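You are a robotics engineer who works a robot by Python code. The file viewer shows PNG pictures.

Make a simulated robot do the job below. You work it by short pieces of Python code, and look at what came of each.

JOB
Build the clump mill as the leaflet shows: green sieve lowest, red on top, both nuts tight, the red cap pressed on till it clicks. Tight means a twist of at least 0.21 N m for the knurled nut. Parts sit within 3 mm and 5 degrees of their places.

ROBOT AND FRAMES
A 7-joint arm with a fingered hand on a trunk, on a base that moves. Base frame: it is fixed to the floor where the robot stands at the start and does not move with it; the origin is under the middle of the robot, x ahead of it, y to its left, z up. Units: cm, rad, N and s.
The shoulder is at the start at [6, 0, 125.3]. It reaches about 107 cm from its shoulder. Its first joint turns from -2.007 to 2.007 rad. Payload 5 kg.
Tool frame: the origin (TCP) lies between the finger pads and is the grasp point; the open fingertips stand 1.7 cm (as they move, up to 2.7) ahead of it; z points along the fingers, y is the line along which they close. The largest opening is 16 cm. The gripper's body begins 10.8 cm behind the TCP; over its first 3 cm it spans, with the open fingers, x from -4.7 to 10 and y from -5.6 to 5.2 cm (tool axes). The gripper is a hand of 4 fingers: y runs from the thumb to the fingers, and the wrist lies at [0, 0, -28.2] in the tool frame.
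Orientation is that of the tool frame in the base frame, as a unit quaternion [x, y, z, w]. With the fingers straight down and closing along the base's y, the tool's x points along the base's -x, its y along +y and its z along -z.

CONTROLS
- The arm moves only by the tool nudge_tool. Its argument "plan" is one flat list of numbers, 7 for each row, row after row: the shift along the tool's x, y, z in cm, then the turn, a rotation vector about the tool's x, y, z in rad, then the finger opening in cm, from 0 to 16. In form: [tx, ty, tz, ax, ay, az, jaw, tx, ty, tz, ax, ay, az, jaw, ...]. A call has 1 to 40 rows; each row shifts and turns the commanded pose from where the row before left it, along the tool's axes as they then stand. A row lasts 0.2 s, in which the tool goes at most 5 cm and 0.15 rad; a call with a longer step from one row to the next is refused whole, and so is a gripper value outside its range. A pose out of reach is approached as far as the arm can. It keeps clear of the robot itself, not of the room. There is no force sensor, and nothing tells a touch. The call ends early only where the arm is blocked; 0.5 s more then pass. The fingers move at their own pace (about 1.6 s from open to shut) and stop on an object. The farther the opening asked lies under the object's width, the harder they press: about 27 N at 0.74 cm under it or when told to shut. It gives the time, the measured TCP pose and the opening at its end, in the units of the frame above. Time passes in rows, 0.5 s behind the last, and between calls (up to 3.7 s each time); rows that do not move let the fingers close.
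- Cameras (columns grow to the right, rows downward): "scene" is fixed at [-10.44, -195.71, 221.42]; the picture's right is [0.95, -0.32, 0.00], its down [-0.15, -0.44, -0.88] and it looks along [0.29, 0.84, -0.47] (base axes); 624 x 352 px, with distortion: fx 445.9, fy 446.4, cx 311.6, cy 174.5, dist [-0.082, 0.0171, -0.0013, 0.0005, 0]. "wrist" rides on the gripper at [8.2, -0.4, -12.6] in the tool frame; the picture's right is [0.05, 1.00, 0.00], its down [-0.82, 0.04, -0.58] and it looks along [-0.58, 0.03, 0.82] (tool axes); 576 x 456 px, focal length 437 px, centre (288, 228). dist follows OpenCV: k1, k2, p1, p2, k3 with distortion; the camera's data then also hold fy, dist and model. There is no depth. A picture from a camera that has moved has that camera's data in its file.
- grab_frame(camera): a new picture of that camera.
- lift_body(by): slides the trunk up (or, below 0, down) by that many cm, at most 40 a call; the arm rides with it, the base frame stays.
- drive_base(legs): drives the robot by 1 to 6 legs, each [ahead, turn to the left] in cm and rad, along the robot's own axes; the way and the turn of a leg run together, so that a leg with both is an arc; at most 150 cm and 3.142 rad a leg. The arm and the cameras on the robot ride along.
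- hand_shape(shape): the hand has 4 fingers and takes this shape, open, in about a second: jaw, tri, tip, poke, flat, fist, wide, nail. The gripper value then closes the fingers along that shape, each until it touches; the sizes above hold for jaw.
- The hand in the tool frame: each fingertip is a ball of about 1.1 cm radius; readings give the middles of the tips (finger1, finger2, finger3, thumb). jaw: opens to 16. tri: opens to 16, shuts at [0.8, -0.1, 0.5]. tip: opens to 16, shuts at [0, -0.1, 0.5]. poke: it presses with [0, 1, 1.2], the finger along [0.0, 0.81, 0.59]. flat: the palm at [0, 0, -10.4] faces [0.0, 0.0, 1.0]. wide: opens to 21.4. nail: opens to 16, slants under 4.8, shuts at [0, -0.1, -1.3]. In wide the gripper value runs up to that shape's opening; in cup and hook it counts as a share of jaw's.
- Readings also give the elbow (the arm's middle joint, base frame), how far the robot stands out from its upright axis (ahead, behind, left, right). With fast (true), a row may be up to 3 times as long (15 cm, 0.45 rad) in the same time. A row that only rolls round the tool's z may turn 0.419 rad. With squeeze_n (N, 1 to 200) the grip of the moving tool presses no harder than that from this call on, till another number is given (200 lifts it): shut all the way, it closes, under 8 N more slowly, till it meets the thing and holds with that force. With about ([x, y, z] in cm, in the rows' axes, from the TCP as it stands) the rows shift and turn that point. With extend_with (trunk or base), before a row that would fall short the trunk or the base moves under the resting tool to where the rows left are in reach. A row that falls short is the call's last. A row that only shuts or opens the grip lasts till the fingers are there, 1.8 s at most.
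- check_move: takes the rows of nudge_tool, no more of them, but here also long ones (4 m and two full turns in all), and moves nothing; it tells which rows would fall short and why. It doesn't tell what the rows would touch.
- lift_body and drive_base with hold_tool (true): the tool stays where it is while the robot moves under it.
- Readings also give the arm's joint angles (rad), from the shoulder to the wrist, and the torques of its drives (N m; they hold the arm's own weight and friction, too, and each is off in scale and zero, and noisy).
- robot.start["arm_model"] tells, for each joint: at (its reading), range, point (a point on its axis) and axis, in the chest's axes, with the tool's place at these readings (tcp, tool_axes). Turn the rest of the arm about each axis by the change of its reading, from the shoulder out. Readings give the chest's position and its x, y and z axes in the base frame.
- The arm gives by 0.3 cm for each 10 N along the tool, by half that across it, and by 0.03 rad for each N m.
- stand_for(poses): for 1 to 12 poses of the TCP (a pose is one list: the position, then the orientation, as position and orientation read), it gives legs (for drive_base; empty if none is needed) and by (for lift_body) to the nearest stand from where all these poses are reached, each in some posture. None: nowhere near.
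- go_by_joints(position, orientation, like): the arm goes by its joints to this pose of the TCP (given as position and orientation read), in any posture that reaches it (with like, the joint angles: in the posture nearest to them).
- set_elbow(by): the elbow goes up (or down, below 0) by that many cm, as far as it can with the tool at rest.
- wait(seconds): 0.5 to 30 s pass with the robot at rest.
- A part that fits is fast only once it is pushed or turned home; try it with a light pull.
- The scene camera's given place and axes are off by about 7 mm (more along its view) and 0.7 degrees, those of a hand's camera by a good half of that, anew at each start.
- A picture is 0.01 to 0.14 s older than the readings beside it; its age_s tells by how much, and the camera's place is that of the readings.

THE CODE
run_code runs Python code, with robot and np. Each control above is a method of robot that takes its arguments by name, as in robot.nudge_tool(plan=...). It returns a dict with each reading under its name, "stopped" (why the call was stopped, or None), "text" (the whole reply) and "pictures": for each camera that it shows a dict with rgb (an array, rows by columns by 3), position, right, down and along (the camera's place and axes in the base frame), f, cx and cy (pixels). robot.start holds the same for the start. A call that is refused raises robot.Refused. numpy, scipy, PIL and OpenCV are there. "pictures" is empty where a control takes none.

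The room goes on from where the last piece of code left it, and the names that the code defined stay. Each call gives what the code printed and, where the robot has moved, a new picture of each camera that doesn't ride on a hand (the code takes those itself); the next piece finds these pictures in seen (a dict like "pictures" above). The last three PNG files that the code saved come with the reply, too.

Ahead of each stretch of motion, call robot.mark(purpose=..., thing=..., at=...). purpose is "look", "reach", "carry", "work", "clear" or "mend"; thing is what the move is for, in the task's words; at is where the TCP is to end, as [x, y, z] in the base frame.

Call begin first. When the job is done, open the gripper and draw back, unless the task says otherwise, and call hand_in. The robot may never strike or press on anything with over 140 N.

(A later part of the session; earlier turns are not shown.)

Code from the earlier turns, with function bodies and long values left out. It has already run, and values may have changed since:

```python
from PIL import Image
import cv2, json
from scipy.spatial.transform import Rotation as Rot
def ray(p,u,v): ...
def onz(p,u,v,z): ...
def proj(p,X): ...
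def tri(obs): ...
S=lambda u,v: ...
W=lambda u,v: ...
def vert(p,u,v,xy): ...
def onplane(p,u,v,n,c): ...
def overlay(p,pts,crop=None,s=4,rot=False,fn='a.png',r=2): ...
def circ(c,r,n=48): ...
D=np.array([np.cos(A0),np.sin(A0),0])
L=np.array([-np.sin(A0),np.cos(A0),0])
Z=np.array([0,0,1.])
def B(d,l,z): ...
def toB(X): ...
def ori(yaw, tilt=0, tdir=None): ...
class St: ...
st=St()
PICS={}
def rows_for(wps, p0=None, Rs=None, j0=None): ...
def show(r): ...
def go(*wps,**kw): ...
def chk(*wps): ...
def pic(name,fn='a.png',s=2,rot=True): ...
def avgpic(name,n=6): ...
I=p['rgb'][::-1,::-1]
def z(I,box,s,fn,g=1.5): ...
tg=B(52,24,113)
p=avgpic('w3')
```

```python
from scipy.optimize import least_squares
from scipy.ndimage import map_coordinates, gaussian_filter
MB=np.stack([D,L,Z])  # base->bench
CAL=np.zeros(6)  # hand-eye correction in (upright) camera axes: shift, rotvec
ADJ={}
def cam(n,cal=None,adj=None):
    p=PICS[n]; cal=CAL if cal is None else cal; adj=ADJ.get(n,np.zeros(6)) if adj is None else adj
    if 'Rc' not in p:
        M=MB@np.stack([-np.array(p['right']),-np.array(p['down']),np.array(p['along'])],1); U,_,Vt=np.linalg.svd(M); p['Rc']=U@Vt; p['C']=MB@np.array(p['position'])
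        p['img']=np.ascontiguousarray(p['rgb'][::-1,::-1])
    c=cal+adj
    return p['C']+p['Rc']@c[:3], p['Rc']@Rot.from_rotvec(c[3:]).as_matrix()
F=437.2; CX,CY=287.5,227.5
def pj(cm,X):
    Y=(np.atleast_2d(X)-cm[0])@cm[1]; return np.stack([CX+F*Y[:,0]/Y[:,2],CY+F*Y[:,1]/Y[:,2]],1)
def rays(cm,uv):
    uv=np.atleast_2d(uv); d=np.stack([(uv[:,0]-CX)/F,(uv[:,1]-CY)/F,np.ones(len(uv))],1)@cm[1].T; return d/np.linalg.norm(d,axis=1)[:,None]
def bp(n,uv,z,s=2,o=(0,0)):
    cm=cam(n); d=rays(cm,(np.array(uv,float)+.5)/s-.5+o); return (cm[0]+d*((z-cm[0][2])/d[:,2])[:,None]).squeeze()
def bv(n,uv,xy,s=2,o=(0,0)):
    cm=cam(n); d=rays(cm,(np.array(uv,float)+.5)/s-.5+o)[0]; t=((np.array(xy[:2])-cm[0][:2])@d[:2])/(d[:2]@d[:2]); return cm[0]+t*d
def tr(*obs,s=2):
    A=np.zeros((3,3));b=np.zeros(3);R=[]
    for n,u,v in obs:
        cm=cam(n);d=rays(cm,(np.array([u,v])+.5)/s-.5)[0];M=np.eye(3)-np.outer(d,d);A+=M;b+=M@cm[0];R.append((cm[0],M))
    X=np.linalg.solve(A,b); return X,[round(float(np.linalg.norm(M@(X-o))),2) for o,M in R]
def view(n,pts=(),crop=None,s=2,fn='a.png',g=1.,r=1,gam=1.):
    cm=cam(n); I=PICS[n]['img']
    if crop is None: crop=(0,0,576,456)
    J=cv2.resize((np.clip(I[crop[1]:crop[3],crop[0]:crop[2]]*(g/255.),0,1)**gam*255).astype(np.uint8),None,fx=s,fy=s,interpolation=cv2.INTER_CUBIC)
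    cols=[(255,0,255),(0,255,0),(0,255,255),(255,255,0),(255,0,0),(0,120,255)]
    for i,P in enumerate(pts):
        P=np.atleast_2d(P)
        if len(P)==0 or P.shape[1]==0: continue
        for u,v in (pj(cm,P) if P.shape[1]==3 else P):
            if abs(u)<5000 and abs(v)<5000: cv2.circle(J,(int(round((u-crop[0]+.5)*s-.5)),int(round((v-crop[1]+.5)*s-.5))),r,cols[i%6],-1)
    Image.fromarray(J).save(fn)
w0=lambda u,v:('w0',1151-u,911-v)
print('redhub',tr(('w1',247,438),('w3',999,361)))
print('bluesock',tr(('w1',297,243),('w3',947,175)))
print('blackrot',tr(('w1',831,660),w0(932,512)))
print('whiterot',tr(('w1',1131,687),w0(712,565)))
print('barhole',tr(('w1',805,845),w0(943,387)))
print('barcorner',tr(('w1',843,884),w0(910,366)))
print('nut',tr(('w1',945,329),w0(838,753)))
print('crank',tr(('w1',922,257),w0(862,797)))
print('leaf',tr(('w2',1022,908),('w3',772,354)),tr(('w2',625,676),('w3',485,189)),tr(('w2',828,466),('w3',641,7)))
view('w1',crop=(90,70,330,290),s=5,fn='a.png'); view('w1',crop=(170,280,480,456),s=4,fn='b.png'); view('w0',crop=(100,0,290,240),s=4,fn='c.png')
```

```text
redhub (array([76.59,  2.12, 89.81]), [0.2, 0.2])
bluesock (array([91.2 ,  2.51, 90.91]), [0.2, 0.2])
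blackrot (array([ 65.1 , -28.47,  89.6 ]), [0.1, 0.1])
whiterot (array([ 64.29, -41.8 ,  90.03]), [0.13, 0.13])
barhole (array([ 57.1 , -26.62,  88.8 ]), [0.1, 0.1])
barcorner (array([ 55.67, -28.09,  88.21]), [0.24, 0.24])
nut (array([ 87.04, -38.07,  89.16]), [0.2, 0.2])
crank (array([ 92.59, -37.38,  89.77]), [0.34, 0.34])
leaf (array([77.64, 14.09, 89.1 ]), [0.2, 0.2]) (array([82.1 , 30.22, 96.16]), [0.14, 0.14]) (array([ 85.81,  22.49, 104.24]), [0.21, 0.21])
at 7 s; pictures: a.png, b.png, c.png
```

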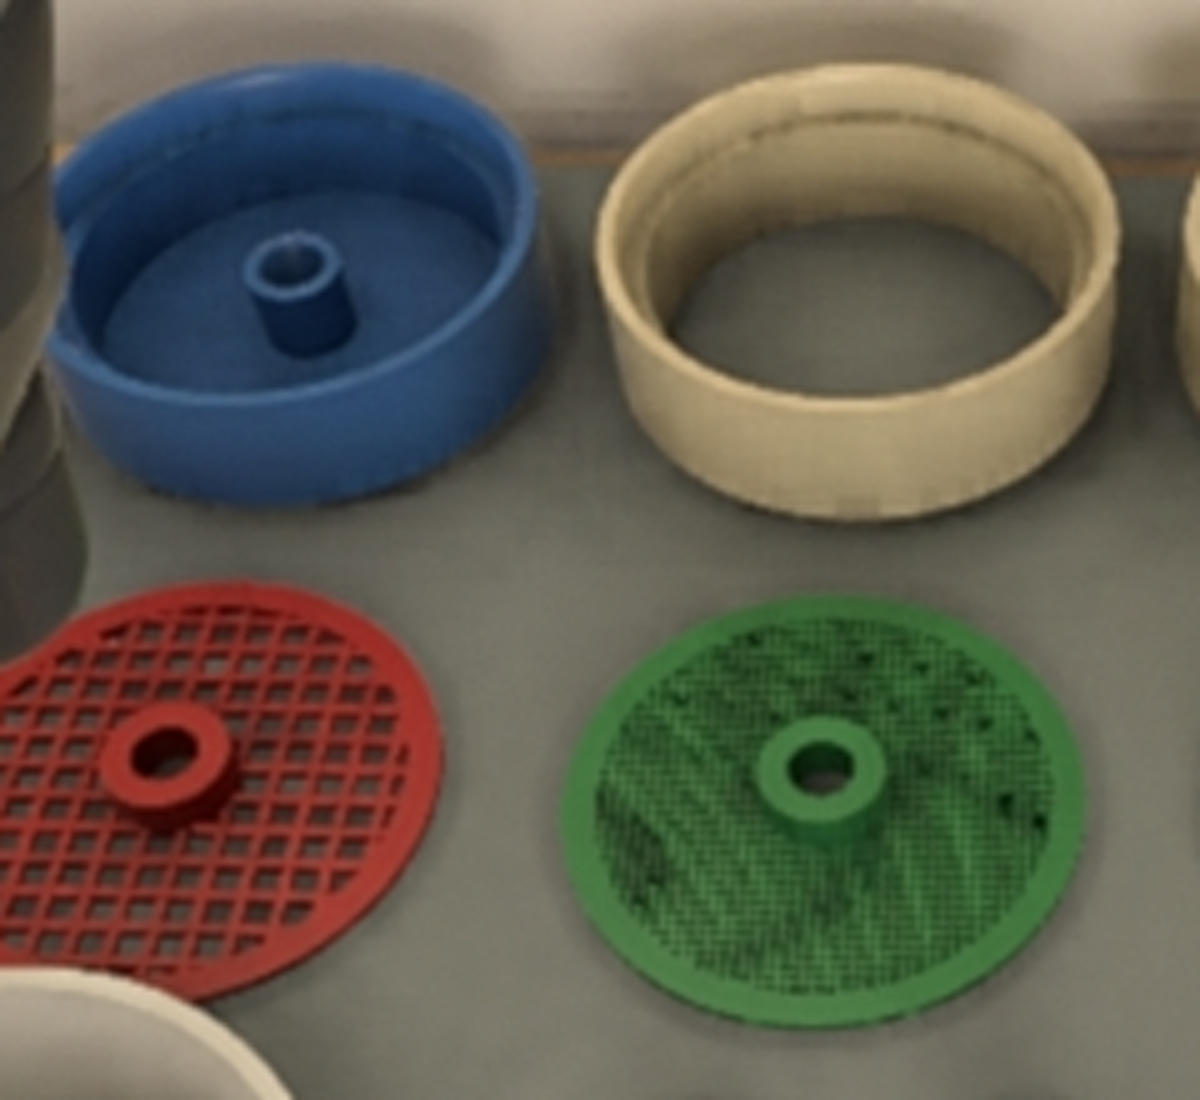

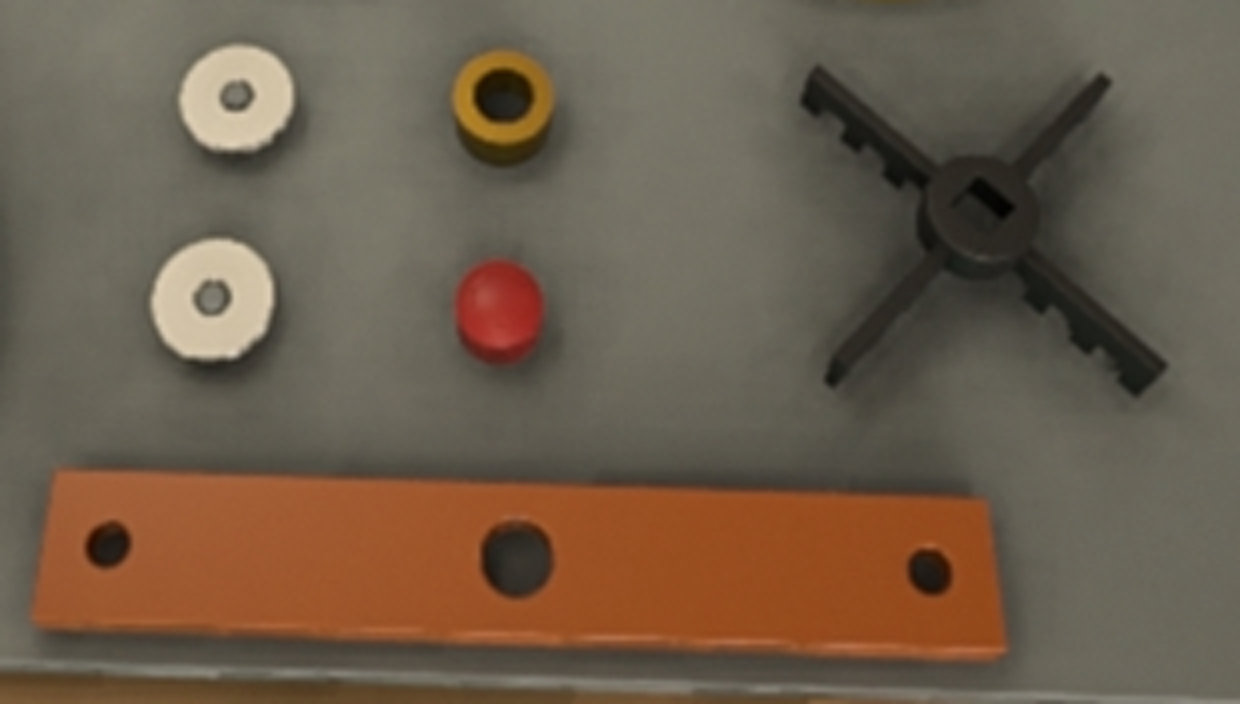

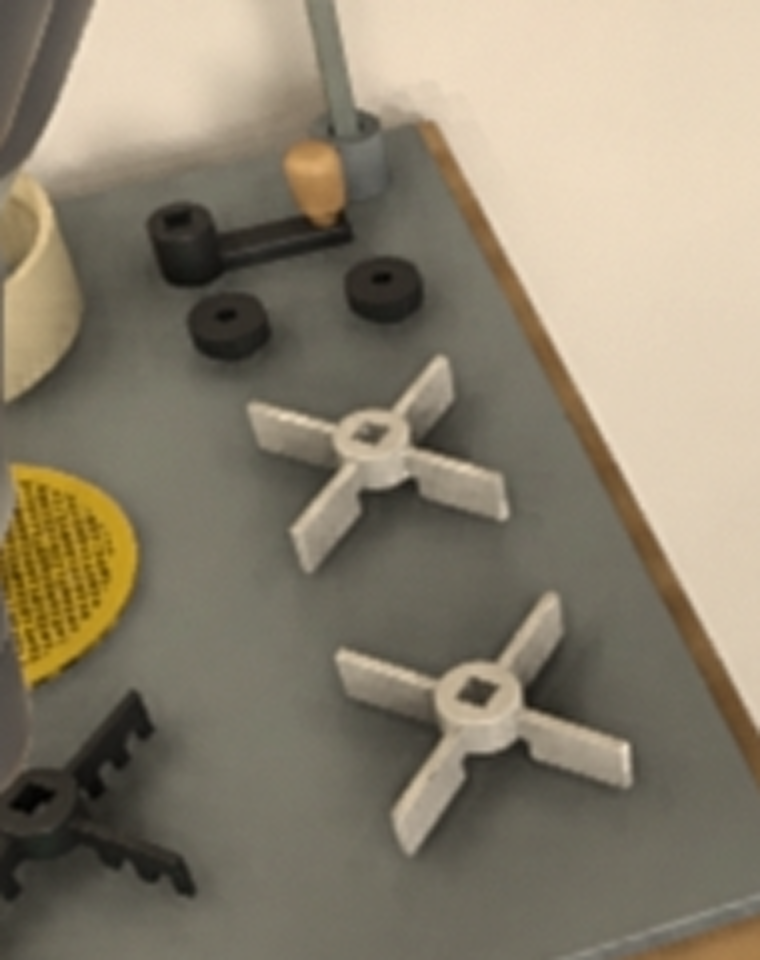

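```python
PAR={}; PRI={}; EDG=[]; PTS=[]
def par(**k):
    for a,b in k.items():
        if isinstance(b,tuple): PAR[a]=float(b[0]); PRI[a]=b
        else: PAR[a]=float(b); PRI[a]=(b,3.)
def val(P,e):
    if isinstance(e,str):
        if e in P: return P[e]
        c=_CC.get(e)
        if c is None: c=_CC[e]=compile(e,'e','eval')
        return eval(c,{'np':np},P)
    return e
_CC={}
def Circ(x,y,z,r):
    def f(P,t,C): a=np.radians(t); rr=val(P,r); return np.stack([val(P,x)+rr*np.cos(a),val(P,y)+rr*np.sin(a),val(P,z)+0*a],1)
    return f
def Sil(x,y,r,side):   # side +1: left edge seen from camera; t = height
    def f(P,t,C):
        c=np.array([val(P,x),val(P,y)]); d=c-C[:2]; n=np.linalg.norm(d); rr=val(P,r); a=np.arctan2(d[1],d[0])+side*(np.pi/2+np.arcsin(rr/n))
        return np.stack([c[0]+rr*np.cos(a)+0*t,c[1]+rr*np.sin(a)+0*t,t],1)
    return f
def Seg(x,y,z,ang,a,b):  # segment a->b in a local frame at (x,y) turned by ang (deg)
    def f(P,t,C):
        h=np.radians(val(P,ang)); A=np.array([val(P,e) for e in a]);Bb=np.array([val(P,e) for e in b]); q=A+(Bb-A)*t[:,None]
        return np.stack([val(P,x)+q[:,0]*np.cos(h)-q[:,1]*np.sin(h),val(P,y)+q[:,0]*np.sin(h)+q[:,1]*np.cos(h),val(P,z)+0*t],1)
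    return f
def snap(e,w=2.5,P=None):
    P=PAR if P is None else P
    cm=cam(e['n']); p=PICS[e['n']]
    if 'sm' not in p: p['sm']=[gaussian_filter(np.sqrt(p['img'][...,c].astype(float))*12,.6) for c in range(3)]
    t=e['t']; u=pj(cm,e['f'](P,t,cm[0])); du=pj(cm,e['f'](P,t+1e-3,cm[0]))-u; du/=np.linalg.norm(du,axis=1)[:,None]; nn=np.stack([-du[:,1],du[:,0]],1)
    s=np.arange(-w-1,w+1.01,.25); prof=0
    for k in(-1,0,1):
        X=u[:,None]+s[None,:,None]*nn[:,None]+k*.8*du[:,None]
        prof=prof+np.stack([map_coordinates(c,[X[...,1],X[...,0]],order=1,mode='nearest') for c in p['sm']],-1)/3
    g=gaussian_filter(np.gradient(prof,.25,axis=1),(0,1.5,0))
    m=np.linalg.norm(g,axis=2) if e.get('key') is None else np.maximum(g@np.array(e['key'],float),0)
    pk=np.zeros_like(m,bool); pk[:,1:-1]=(m[:,1:-1]>=m[:,:-2])&(m[:,1:-1]>m[:,2:])
    sc=m*pk*np.exp(-.5*(s/w)**2)*(abs(s)<=w); i=np.clip(sc.argmax(1),1,len(s)-2); j=np.arange(len(t))
    a,b,c=m[j,i-1],m[j,i],m[j,i+1]; off=s[i]+.25*.5*(a-c)/np.minimum(a-2*b+c,-1e-6)
    ok=(sc.max(1)>e.get('thr',2.5))&(u[:,0]>3)&(u[:,0]<572)&(u[:,1]>3)&(u[:,1]<452)
    e['tt']=t[ok]; e['uv']=(u+off[:,None]*nn)[ok]; e['nn']=nn[ok]
def E(n,f,t,tag='',**k): 
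    e=dict(n=n,f=f,t=np.array(t,float),tag=tag,**k); return e
def arc(a=0,b=360,s=8): return np.arange(a,b+1e-6,s)
def eres(e,P,cm): 
    if len(e['tt'])==0: return np.zeros(0)
    return ((pj(cm,e['f'](P,e['tt'],cm[0]))-e['uv'])*e['nn']).sum(1)
SADJ=np.array([.05,.05,.05,.0017,.0017,.0017]); SCAL=np.array([.3,.3,.3,.007,.007,.007])
def fit(edges,free,ws=(3,2,1.5),cal=False,adj=(),pts=(),quiet=False,sig=.35):
    global CAL
    free=free.split() if isinstance(free,str) else list(free); adj=list(adj); nf=len(free)
    def un(x):
        P=dict(PAR); P.update(zip(free,x[:nf])); c=x[nf:nf+6] if cal else CAL; k=nf+6*cal
        return P,c,{n:x[k+6*i:k+6*i+6] for i,n in enumerate(adj)}
    def res(x):
        P,c,A=un(x); cms={}
        def g(n):
            if n not in cms: cms[n]=cam(n,c,A.get(n))
            return cms[n]
        r=[eres(e,P,g(e['n']))/sig*min(1,np.sqrt(20/max(1,len(e['tt']))))*e.get('wt',1) for e in edges]
        for n,X,uv,sg in pts: r.append((pj(g(n),np.array([val(P,e) for e in X]))[0]-uv)/sg)
        r=np.concatenate(r); r=np.sign(r)*np.sqrt(4*np.log1p(r*r/4))
        pr=[np.array([(P[a]-PRI[a][0])/PRI[a][1] for a in free])]+([c/SCAL] if cal else [])+[A[n]/SADJ for n in adj]
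        return np.concatenate([r]+pr)
    for w in ws:
        if w: 
            for e in edges: snap(e,w)
        x=np.concatenate([[PAR[a] for a in free]]+([CAL] if cal else [])+[ADJ.get(n,np.zeros(6)) for n in adj])
        o=least_squares(res,x,x_scale='jac',max_nfev=30); P,c,A=un(o.x); PAR.update({a:float(P[a]) for a in free}); CAL=c.copy(); ADJ.update(A)
    sd=np.sqrt(np.diag(np.linalg.pinv(o.jac.T@o.jac)))
    if not quiet:
        print(' '.join(f'{a}={PAR[a]:.3f}({s:.2f})' for a,s in zip(free,sd)))
        if cal: print('CAL',np.round(CAL[:3],3),np.degrees(CAL[3:]),'sd',sd[nf:nf+3],np.degrees(sd[nf+3:nf+6]))
        out=[]
        for e in edges:
            r=eres(e,PAR,cam(e['n']))
            out.append(f"{e['n']}/{e['tag']}:{len(r)}/{len(e['t'])},{np.median(np.abs(r)) if len(r) else 0:.2f}")
        print(' '.join(out))
def eview(n,edges,crop=None,s=3,fn='a.png',**k):
    cm=cam(n); es=[e for e in edges if e['n']==n]
    view(n,[np.concatenate([e['f'](PAR,e['t'],cm[0]) for e in es]),np.concatenate([e.get('uv',np.zeros((0,2))) for e in es])],crop,s,fn,**k)
def cfit(n,uv,z,s=2,o=(0,0)):
    X=bp(n,uv,z,s,o); A=np.c_[2*X[:,:2],np.ones(len(X))]; c=np.linalg.lstsq(A,(X[:,:2]**2).sum(1),rcond=None)[0]; return np.array([c[0],c[1],np.sqrt(c[2]+c[0]**2+c[1]**2)])
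o=(90,70)
for z in(92,92.5,93): print('ring top',z,cfit('w1',[(598,245),(860,64),(1118,245),(850,411),(680,365),(1040,360)],z,5,o),'blue',cfit('w1',[(320,63),(538,215),(220,403),(60,355),(440,340),(130,115)],z,5,o))
print('ring bot',cfit('w1',[(850,520),(650,435),(1070,425),(740,497),(970,498)],88.2,5,o), 'in',cfit('w1',[(675,325),(750,237),(865,215),(985,245),(1058,315)],88.2,5,o))
print('green',cfit('w1',[(562,820),(835,594),(1087,800),(815,1024)],88.5,5,o),cfit('w1',[(757,770),(822,716),(886,768),(820,822)],89.8,5,o),cfit('w1',[(789,768),(821,743),(853,768),(821,795)],89.8,5,o))
print('base ring',cfit('w3',[(387,690),(540,549),(686,690),(540,838)],89.2),cfit('w3',[(400,690),(540,560),(677,690),(540,828)],89.2))
print('plate',bp('w3',[(318,575),(727,530),(800,825),(298,888)],88.7))
a=bp('w3',(338,711),88.7);b=bp('w3',(733,666),88.7);print('rods',a,b,bv('w3',(185,473),a),bv('w3',(821,408),b))
print('bar',bp('w1',[(394,832),(598,839),(805,845),(368,796),(834,811),(843,884),(358,872)],88.8))
print('edge',bp('w0',[(1151-467,911-345),(1151-1140,911-92),(1151-738,911-851)],87.8))
```

```text
ring top 92 [ 91.64 -12.01   6.48] blue [90.98  2.47  6.34]
ring top 92.5 [ 91.06 -12.08   6.39] blue [90.41  2.2   6.25]
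ring top 93 [ 90.47 -12.15   6.3 ] blue [89.83  1.93  6.17]
ring bot [ 91.46 -11.88   6.22] in [ 91.43 -11.96   5.17]
green [ 76.72 -12.33   5.85] [ 76.5  -12.34   1.42] [ 76.48 -12.33   0.7 ]
base ring [57.8  25.88  6.45] [57.7  25.78  5.97]
plate [[62.57 36.65 88.7 ]
 [66.05 17.2  88.7 ]
 [52.52 14.95 88.7 ]
 [49.21 34.42 88.7 ]]
rods [56.14 34.33 88.7 ] [59.06 17.27 88.7 ] [ 56.16  34.31 106.81] [ 59.15  17.5  106.88]
bar [[ 56.81  -9.25  88.8 ]
 [ 56.97 -17.94  88.8 ]
 [ 57.17 -26.7   88.8 ]
 [ 58.21  -7.87  88.8 ]
 [ 58.61 -28.09  88.8 ]
 [ 55.74 -28.12  88.8 ]
 [ 55.18  -8.02  88.8 ]]
edge [[ 46.02 -50.19  87.8 ]
 [ 44.9  -15.98  87.8 ]
 [ 99.41 -48.73  87.8 ]]
at 7 s; pictures: none, as the robot has not moved
```

```python
par(zm=88.2,Rr=6.25,Hr=4.4,Rs=5.85,ts=(.3,.1),Rh=1.42,rh=.7,Hh=1.6,
    bx=90.8,by=2.4,Hb=4.4,Rk=1.15,Hk=2.8,r1x=91.4,r1y=-11.95,r2x=91.6,r2y=-26.2,gx=76.6,gy=-12.33,yx=76.8,yy=-26.7,rx=76.5,ry=2.1,
    hx=62.2,hy=2.4,Rw=6.5,Hw=4.6,mx=57.6,my=25.8,ma=-80.3,Ro=6.45,Ri=5.97,zr=89.2,zp=88.7,hs=8.7,rrod=(.38,.1),zrod=106.85,pl=9.9,pw=6.8,
    ax=56.97,ay=-17.95,aa=-88.8,al=10.1,aw=1.5,ta=(.6,.15),rah=.43,rac=.77)
print(cfit('w1',[(318,670),(200,529),(100,556),(270,790),(120,843),(20,825)],92.8),cfit('w3',[(937,570),(960,475),(1020,441),(1010,680),(1140,742)],92.8))
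print(cfit('w1',[(666,462),(765,383),(879,476),(780,555)],88.5),cfit('w1',[(653,255),(755,171),(865,255),(765,310)],92.6))
EDG=[]
def add(*a,**k): EDG.append(E(*a,**k))
for n,x,y in(('r1','r1x','r1y'),('r2','r2x','r2y')):
    add('w1',Circ(x,y,'zm+Hr','Rr'),arc(-80,80),n+'top'); add('w1',Circ(x,y,'zm','Rr'),arc(120,240),n+'bot')
add('w1',Circ('bx','by','zm+Hb','Rr'),arc(-80,50),'btop'); add('w1',Circ('bx','by','zm','Rr'),arc(150,270),'bbot')
add('w3',Circ('bx','by','zm+Hb','Rr'),arc(-20,50,5),'btop'); add('w3',Circ('bx','by','zm','Rr'),arc(80,160,5),'bbot')
for n in('w1','w3'): add(n,Circ('bx','by','zm+Hk','Rk'),arc(0,360,20) if n=='w1' else arc(40,220,20),'sock')
add('w1',Circ('gx','gy','zm+ts','Rs'),arc(),'g'); add('w1',Circ('yx','yy','zm+ts','Rs'),arc(),'y')
add('w1',Circ('rx','ry','zm+ts','Rs'),arc(-150,30),'r'); add('w3',Circ('rx','ry','zm+ts','Rs'),arc(-20,130),'r')
for n,x,y in(('w1','gx','gy'),('w1','yx','yy'),('w1','rx','ry'),('w3','rx','ry')): add(n,Circ(x,y,'zm+Hh','rh'),arc(0,340,20),'hole')
add('w1',Circ('yx','yy','zm+Hh','Rh'),arc(0,340,20),'hub');add('w1',Circ('rx','ry','zm+Hh','Rh'),arc(110,280,15),'hub');add('w3',Circ('rx','ry','zm+Hh','Rh'),arc(60,220,15),'hub')
add('w3',Circ('mx','my','zr','Ro'),arc(110,250),'ro');add('w3',Circ('mx','my','zr','Ri'),arc(-70,70),'ri')
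for s in(1,-1):
    x,y=f'mx+{s}*hs*np.cos(np.radians(ma))',f'my+{s}*hs*np.sin(np.radians(ma))'
    for sd in(1,-1): add('w3',Sil(x,y,'rrod',sd),np.arange(90,106,1.),'rod')
    add('w3',Circ(x,y,'zrod','rrod'),arc(-60,60,20),'rodtop')
    add('w1',Circ(f'ax+{s}*hs*np.cos(np.radians(aa))',f'ay+{s}*hs*np.sin(np.radians(aa))','zm+ta','rah'),arc(0,330,30),'ah')
    add('w3',Seg('mx','my','zp','ma',('-pl',f'{s}*pw'),('pl',f'{s}*pw')),np.linspace(.05,.95,20),'pl')
    add('w3',Seg('mx','my','zp','ma',(f'{s}*pl','-pw'),(f'{s}*pl','pw')),np.linspace(.05,.45,10),'pl')
add('w1',Circ('ax','ay','zm+ta','rac'),arc(0,340,20),'ac')
add('w0',Circ('ax+hs*np.cos(np.radians(aa))','ay+hs*np.sin(np.radians(aa))','zm+ta','rah'),arc(0,330,30),'ah')
FREE='zm Rr Hr Rs Rh rh Hh bx by Hb Rk Hk r1x r1y r2x r2y gx gy yx yy rx ry mx my ma Ro Ri zr zp hs rrod zrod pl pw ax ay aa rah rac ta'
# leaflet matches between w2 and w3
cam('w2');cam('w3')
LP=np.array([[77.64,14.09,89.1],[82.1,30.22,96.16],[85.81,22.49,104.24]]); ln=np.cross(LP[1]-LP[0],LP[2]-LP[0]); ln/=np.linalg.norm(ln)
def onpl(n,uv):
    cm=cam(n);d=rays(cm,uv);return cm[0]+d*(((LP[0]-cm[0])@ln)/(d@ln))[:,None]
src=np.array([[110,10],[400,10],[390,180],[110,175]],np.float32); H=cv2.getPerspectiveTransform(src,pj(cam('w2'),onpl('w3',src)).astype(np.float32))
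g2=cv2.cvtColor(PICS['w2']['img'],cv2.COLOR_RGB2GRAY);g3=cv2.cvtColor(PICS['w3']['img'],cv2.COLOR_RGB2GRAY)
gw=cv2.warpPerspective(cv2.GaussianBlur(g2,(0,0),.6),H,(576,456),flags=cv2.INTER_LINEAR|cv2.WARP_INVERSE_MAP)
PTS=[]
for i,(u,v) in enumerate([(125,55),(200,55),(280,55),(360,55),(135,135),(205,125),(280,135),(352,140)]):
    T=g3[v-16:v+17,u-16:u+17];m=cv2.matchTemplate(gw[v-26:v+27,u-26:u+27],T,cv2.TM_CCOEFF_NORMED);iy,ix=np.unravel_index(m.argmax(),m.shape)
    sx=.5*(m[iy,ix-1]-m[iy,ix+1])/(m[iy,ix-1]-2*m[iy,ix]+m[iy,ix+1]);sy=.5*(m[iy-1,ix]-m[iy+1,ix])/(m[iy-1,ix]-2*m[iy,ix]+m[iy+1,ix])
    q=cv2.perspectiveTransform(np.array([[[u+ix-10+sx,v+iy-10+sy]]],float),H)[0,0];X=onpl('w3',[u,v])[0];par(**{f'lx{i}':X[0],f'ly{i}':X[1],f'lz{i}':X[2]})
    PTS+=[('w3',(f'lx{i}',f'ly{i}',f'lz{i}'),np.array([u,v]),.3),('w2',(f'lx{i}',f'ly{i}',f'lz{i}'),q,.3)];FREE+=f' lx{i} ly{i} lz{i}'
for i,ob in enumerate([[('w1',831,660),w0(932,512)],[('w1',1131,687),w0(712,565)],[('w1',945,329),w0(838,753)],[('w1',922,257),w0(862,797)]]):
    X=tr(*ob)[0];par(**{f'px{i}':X[0],f'py{i}':X[1],f'pz{i}':X[2]});FREE+=f' px{i} py{i} pz{i}'
    for n,u,v in ob: PTS.append((n,(f'px{i}',f'py{i}',f'pz{i}'),(np.array([u,v])+.5)/2-.5,1.))
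fit(EDG,FREE,ws=(4,2.5,1.5),cal=True,adj=['w0','w1','w2','w3'],pts=PTS)
eview('w1',EDG,None,2,'a.png');eview('w3',EDG,None,2,'b.png')
```

```text
[61.78  0.99  7.02] [62.25  1.97  7.15]
[ 77.09 -26.93   5.85] [ 91.16 -26.31   6.47]
zm=88.375(0.22) Rr=6.477(0.02) Hr=3.735(0.04) Rs=5.885(0.02) Rh=1.428(0.01) rh=0.697(0.01) Hh=1.421(0.01) bx=91.284(0.26) by=1.952(0.26) Hb=3.461(0.03) Rk=0.781(0.01) Hk=2.126(0.03) r1x=91.436(0.26) r1y=-12.725(0.27) r2x=91.523(0.26) r2y=-27.431(0.28) gx=76.318(0.23) gy=-12.854(0.25) yx=76.462(0.23) yy=-27.372(0.26) rx=76.246(0.23) ry=1.639(0.25) mx=57.432(0.21) my=25.630(0.23) ma=-80.825(0.11) Ro=6.464(0.03) Ri=6.072(0.03) zr=89.227(0.25) zp=88.586(0.24) hs=8.680(0.03) rrod=0.387(0.00) zrod=106.761(0.22) pl=9.988(0.04) pw=6.997(0.03) ax=56.614(0.21) ay=-18.195(0.24) aa=-89.749(0.12) rah=0.440(0.01) rac=0.764(0.01) ta=0.717(0.13) lx0=84.065(0.59) ly0=42.075(0.33) lz0=99.193(0.48) lx1=83.950(0.42) ly1=34.088(0.26) lz1=99.429(0.41) lx2=84.014(0.35) ly2=25.774(0.25) lz2=99.556(0.39) lx3=83.985(0.32) ly3=17.592(0.26) lz3=99.725(0.39) lx4=79.884(0.42) ly4=42.151(0.31) lz4=91.858(0.52) lx5=80.266(0.36) ly5=34.013(0.26) lz5=93.233(0.46) lx6=79.882(0.31) ly6=25.720(0.25) lz6=92.380(0.45) lx7=79.587(0.29) ly7=17.752(0.26) lz7=92.175(0.46) px0=64.591(0.27) py0=-28.842(0.27) pz0=89.890(0.33) px1=63.617(0.27) py1=-42.117(0.30) pz1=90.243(0.32) px2=86.222(0.46) py2=-38.671(0.33) pz2=89.524(0.41) px3=91.728(0.54) py3=-38.084(0.33) pz3=90.252(0.44)
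CAL [ 0.34  0.28 -0.31] [0.05 0.13 0.72] sd [0.23 0.22 0.18] [0.09 0.09 0.09]
w1/r1top:21/21,0.14 w1/r1bot:16/16,0.06 w1/r2top:21/21,0.23 w1/r2bot:16/16,0.04 w1/btop:17/17,0.13 w1/bbot:16/16,0.63 w3/btop:12/15,0.76 w3/bbot:17/17,0.23 w1/sock:19/19,0.08 w3/sock:10/10,0.42 w1/g:46/46,0.32 w1/y:46/46,0.26 w1/r:23/23,0.30 w3/r:19/19,0.38 w1/hole:18/18,0.13 w1/hole:18/18,0.19 w1/hole:18/18,0.10 w3/hole:18/18,0.08 w1/hub:18/18,0.23 w1/hub:12/12,0.14 w3/hub:11/11,0.13 w3/ro:18/18,0.09 w3/ri:18/18,0.07 w3/rod:16/16,0.16 w3/rod:16/16,0.16 w3/rodtop:7/7,0.32 w1/ah:12/12,0.05 w3/pl:20/20,0.23 w3/pl:10/10,1.08 w3/rod:16/16,0.06 w3/rod:16/16,0.27 w3/rodtop:7/7,0.25 w1/ah:12/12,0.11 w3/pl:20/20,0.17 w3/pl:10/10,0.22 w1/ac:18/18,0.14 w0/ah:12/12,0.19
at 7 s; pictures: a.png, b.png
```

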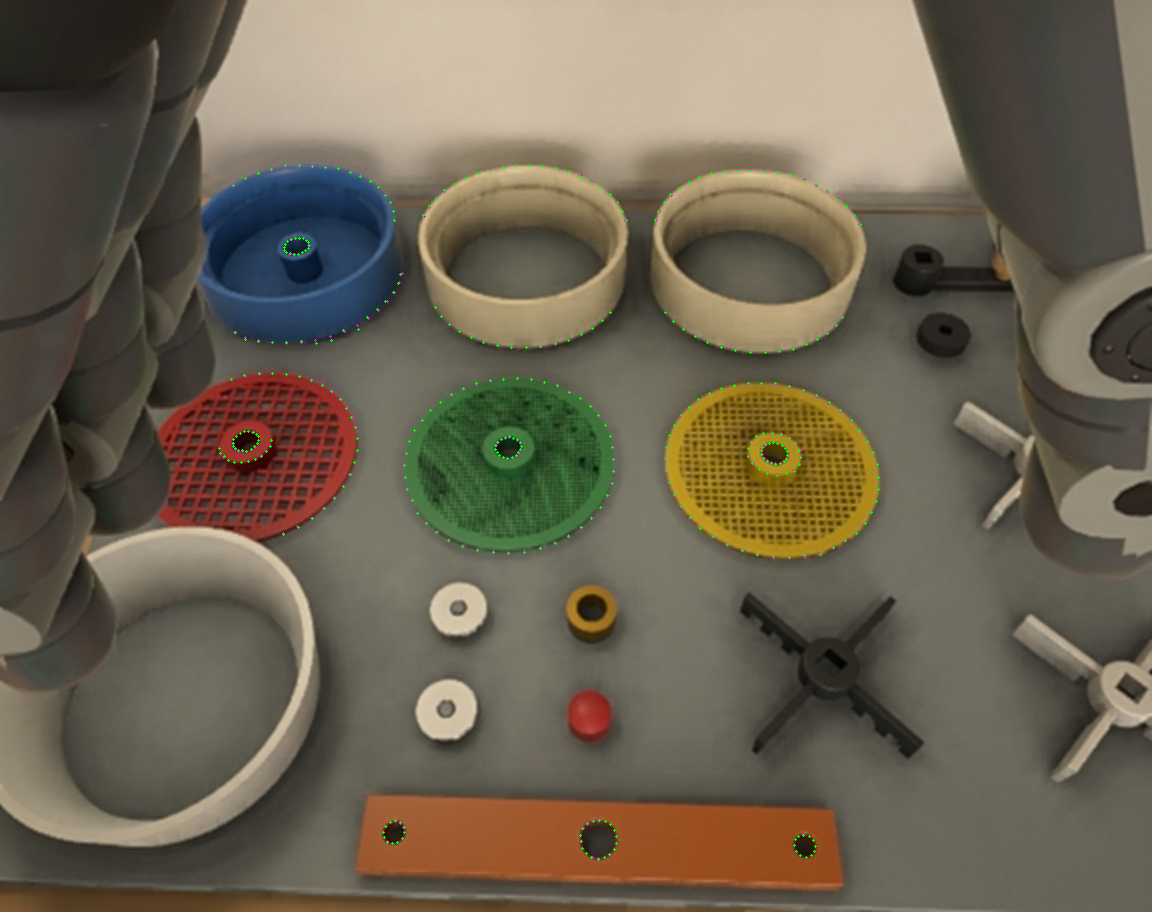

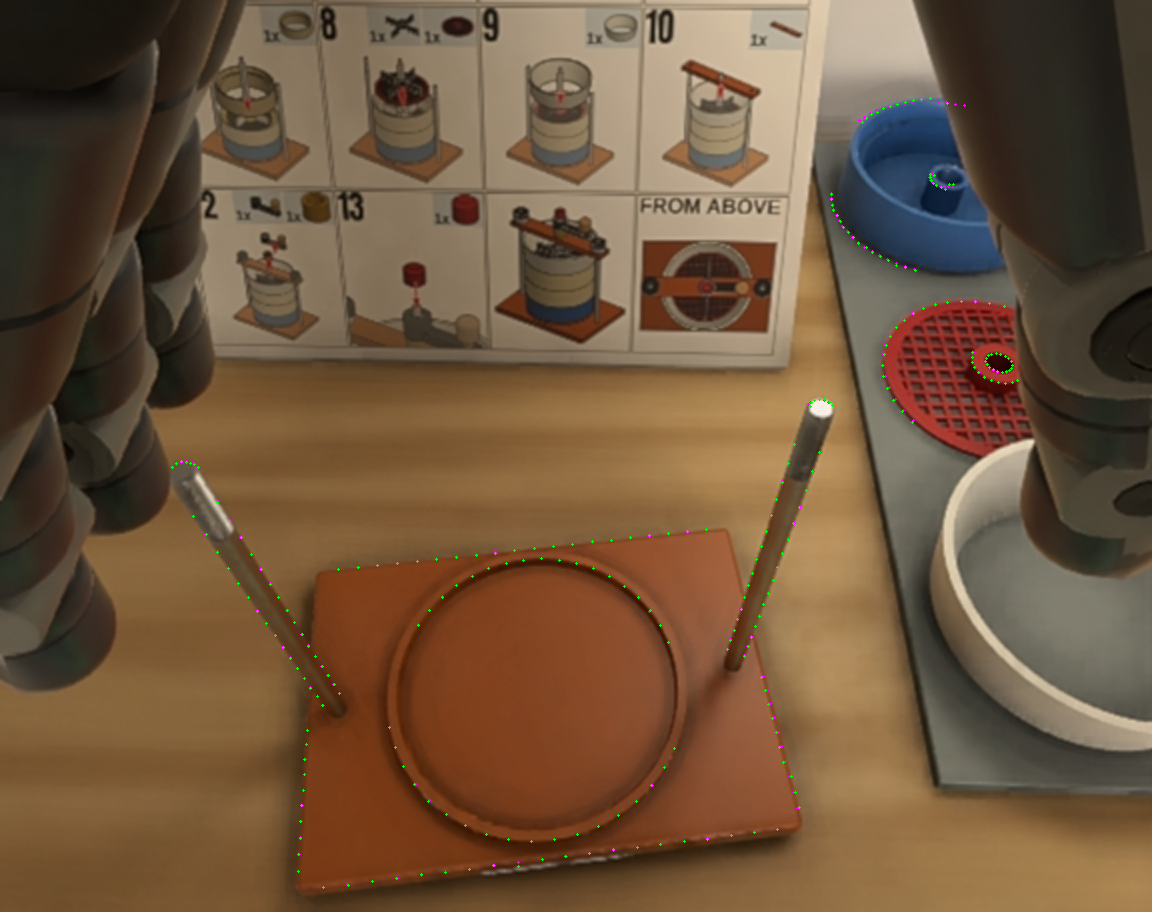

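```python
def tool2B(n,X): p=PICS[n]; return toB(p['tcp']+p['Rt'].apply(X))
def ball(n,c,r=1.1,t=None,cm=None):
    cm=cam(n) if cm is None else cm; d=c-cm[0]; k=np.linalg.norm(d); d=d/k; a=np.cross(d,cm[1][:,1]); a/=np.linalg.norm(a); b=np.cross(d,a)
    t=np.radians(arc(0,350,10) if t is None else t); return c-d*r*r/k+r*np.sqrt(1-r*r/k/k)*(np.outer(np.cos(t),a)+np.outer(np.sin(t),b))
print(st.r['fingertips'])
tips=np.array([[3,9.0,.65],[0,9.0,.65],[-3,9.0,.65],[0,-9.2,.4]])
view('w1',[np.concatenate([ball('w1',c) for c in tool2B('w1',tips)])],None,2,'a.png',gam=.7)
view('w3',[],(400,30,520,150),8,'b.png',gam=.7)
view('w3',[],(70,180,440,450),3,'c.png',gam=.8)
```

```text
[[2.99, 8.97, 0.59], [0.0, 8.94, 0.62], [-2.96, 8.98, 0.59], [-0.04, -9.17, 0.37]]
at 7 s; pictures: a.png, b.png, c.png
```

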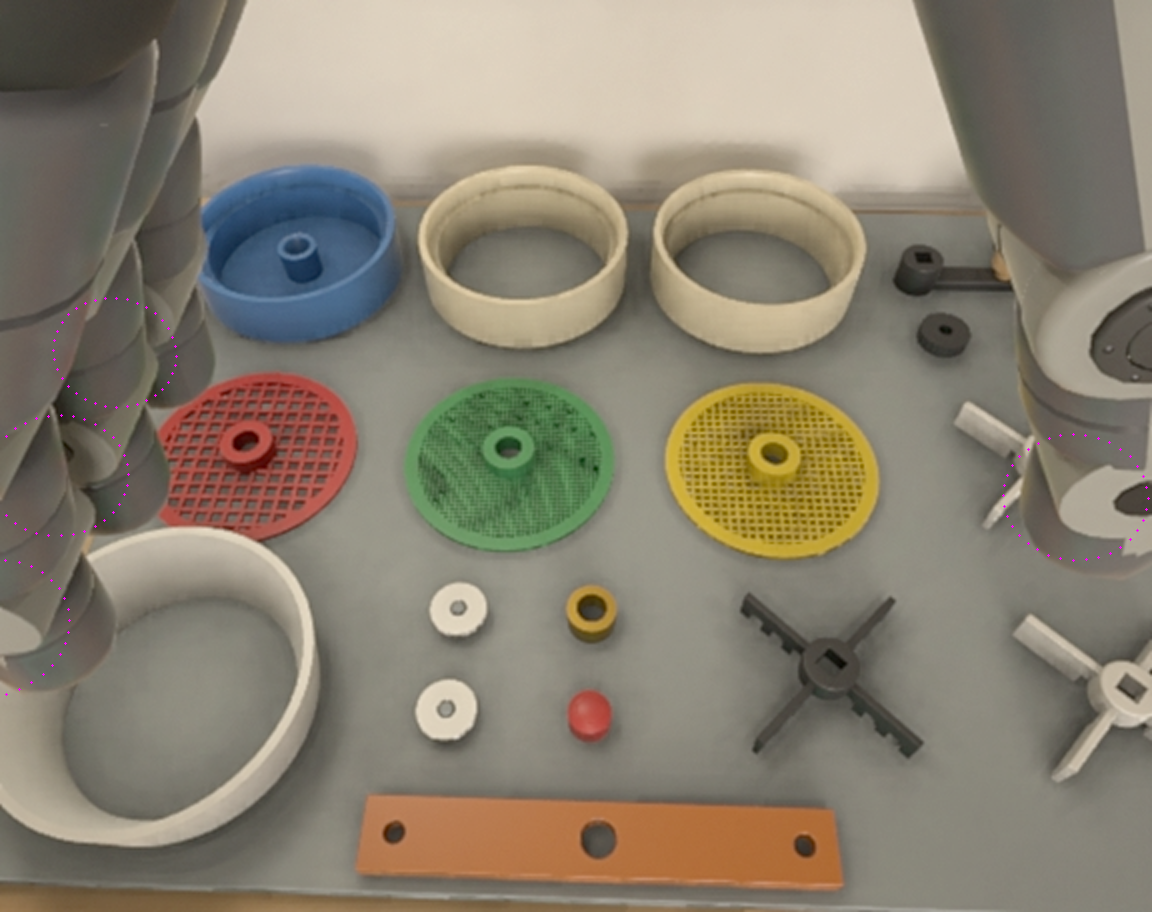

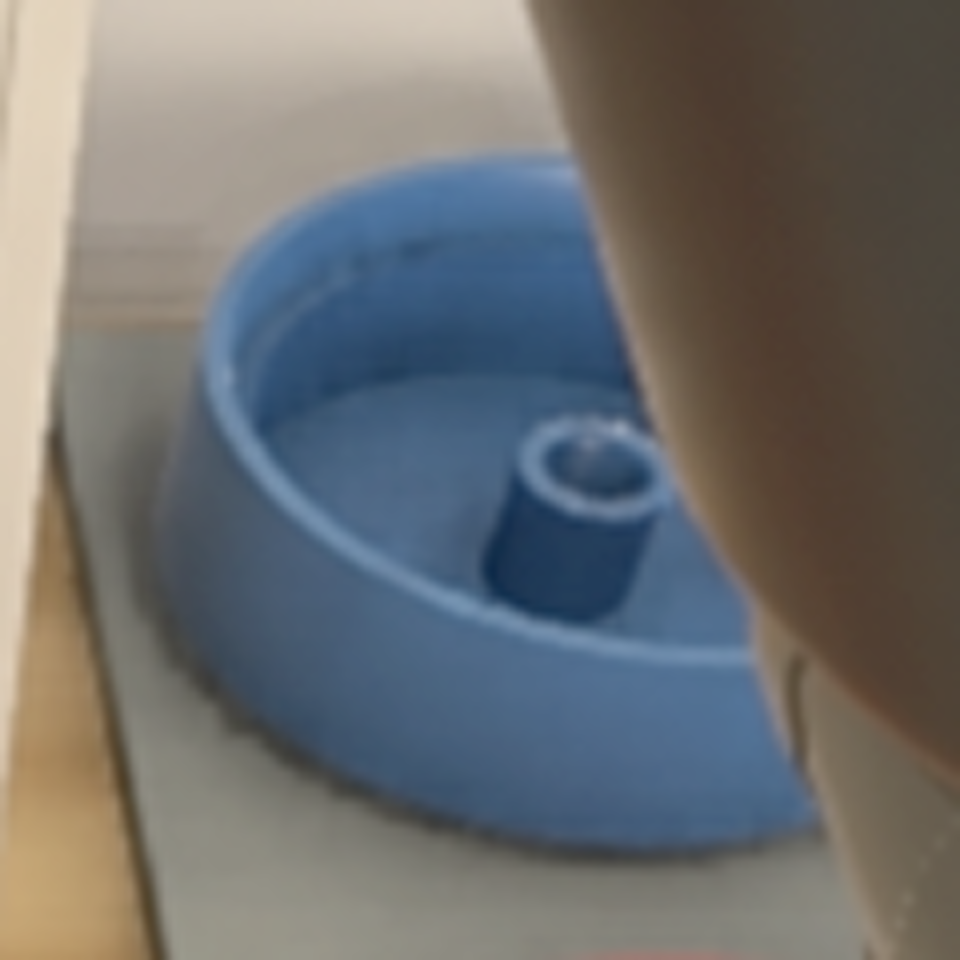

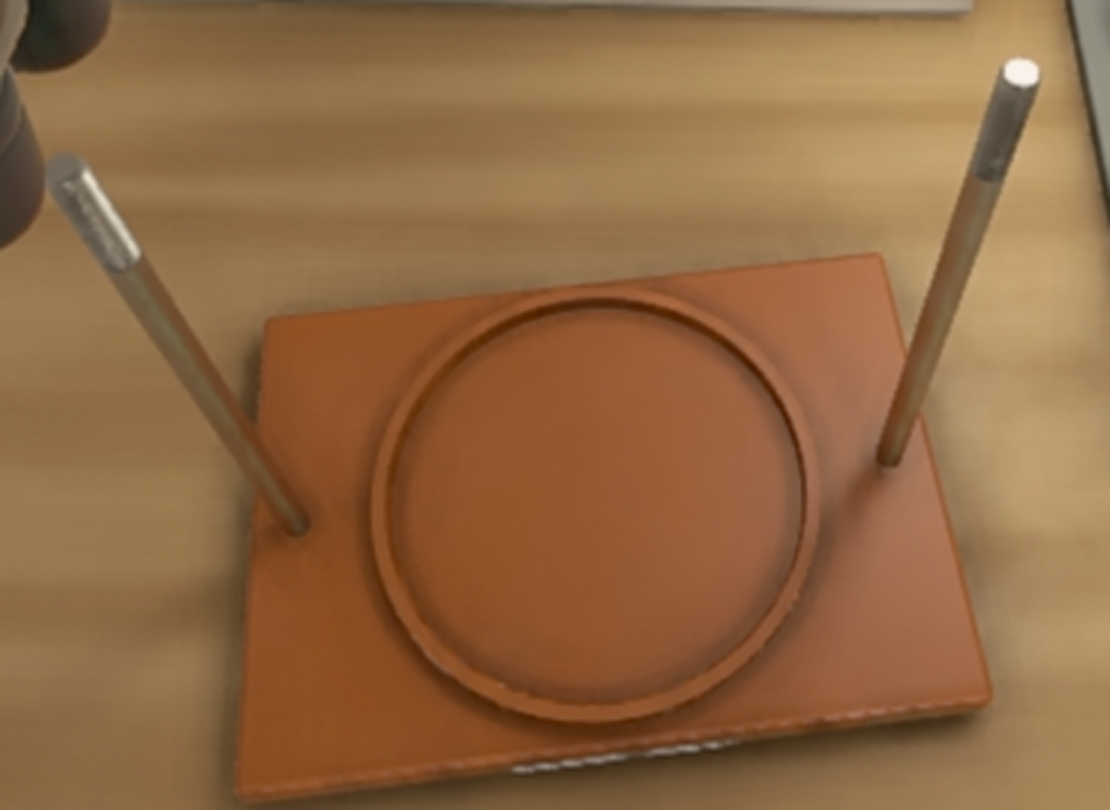

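```python
def sync(r):
    st.p=np.array(r['position']); st.R=Rot.from_quat(r['orientation']); show(r)
robot.mark(purpose='reach',thing='blue pan',at=list(B(51,17,113)))
r=robot.drive_base(legs=[[0,-1.05],[14,0],[11.5,1.35]])
print(r['text']); sync(r)
r=robot.hand_shape(shape='tip'); print(r['text']); show(r)
x=r['robot x, y, heading']; print(toB([x[0],x[1],0]),np.degrees(x[2])-23.5)
p=avgpic('w4',4); view('w4',[circ([PAR['mx'],PAR['my'],PAR['zr']],PAR['Ri'])])
```

```text
time: 14.2
position: [40.89, 35.94, 113.11]
orientation: [-0.347, 0.938, -0.001, 0.0]
grip_width: 16.03
shape: jaw
fingertips: [[2.99, 8.97, 0.59], [0.0, 8.94, 0.62], [-2.96, 8.98, 0.59], [-0.04, -9.17, 0.37]]
joint angles: [-0.976, 0.396, -0.063, 1.758, -0.29, 1.164, -1.396]
joint torques: [0.26, -32.41, -0.77, -7.92, 0.24, -0.17, -0.05]
elbow: [28.44, 3.21, 159.28]
trunk travel left (down, up): [-86.2, 12.8]
robot x, y, heading: [16.8, -16.37, 0.298]
stands out: [44.7, 30.2, 53.7, 34.5]
chest position: [17.02, -16.22, 125.24]
chest axes: [[0.956, 0.2935, 0.0002], [-0.2935, 0.956, 0.0], [-0.0002, 0.0, 1.0]]
t 14.2 pos [ 40.89  35.94 113.11] B [ 51.83  16.65 113.11] err [0. 0. 0.] rerr [0. 0. 0.] grip 16.03 elbowB [ 27.36  -8.4  159.28] stopped None
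   q [-0.976, 0.396, -0.063, 1.758, -0.29, 1.164, -1.396] tau [0.26, -32.41, -0.77, -7.92, 0.24, -0.17, -0.05] chest [17.02, -16.22, 125.24]
time: 15.1
position: [40.88, 35.97, 113.1]
orientation: [-0.347, 0.938, -0.001, 0.0]
grip_width: 16.03
shape: tip
fingertips: [[3.0, 12.09, -1.09], [0.0, 8.94, 0.62], [-3.04, 12.11, -1.08], [0.01, -9.37, 0.36]]
joint angles: [-0.976, 0.396, -0.063, 1.758, -0.288, 1.162, -1.396]
joint torques: [-0.21, -32.01, -0.42, -8.29, 0.22, -0.1, -0.05]
elbow: [28.44, 3.21, 159.28]
trunk travel left (down, up): [-86.2, 12.8]
robot x, y, heading: [16.79, -16.37, 0.298]
stands out: [44.7, 30.2, 56.8, 34.5]
chest position: [17.03, -16.2, 125.24]
chest axes: [[0.956, 0.2935, 0.0], [-0.2935, 0.956, -0.0002], [0.0, 0.0002, 1.0]]
t 15.1 pos [ 40.88  35.97 113.1 ] B [ 51.83  16.69 113.1 ] err [-0.01  0.03 -0.01] rerr [0. 0. 0.] grip 16.03 elbowB [ 27.36  -8.4  159.28] stopped None
   q [-0.976, 0.396, -0.063, 1.758, -0.288, 1.162, -1.396] tau [-0.21, -32.01, -0.42, -8.29, 0.22, -0.1, -0.05] chest [17.03, -16.2, 125.24]
[  8.87 -21.71   0.  ] -6.425857705101468
[array([ 35.02,  30.17, 125.53]), array([ 35.02,  30.17, 125.53])] 2.2956287564977256
at 15 s; pictures: scene, a.png
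```

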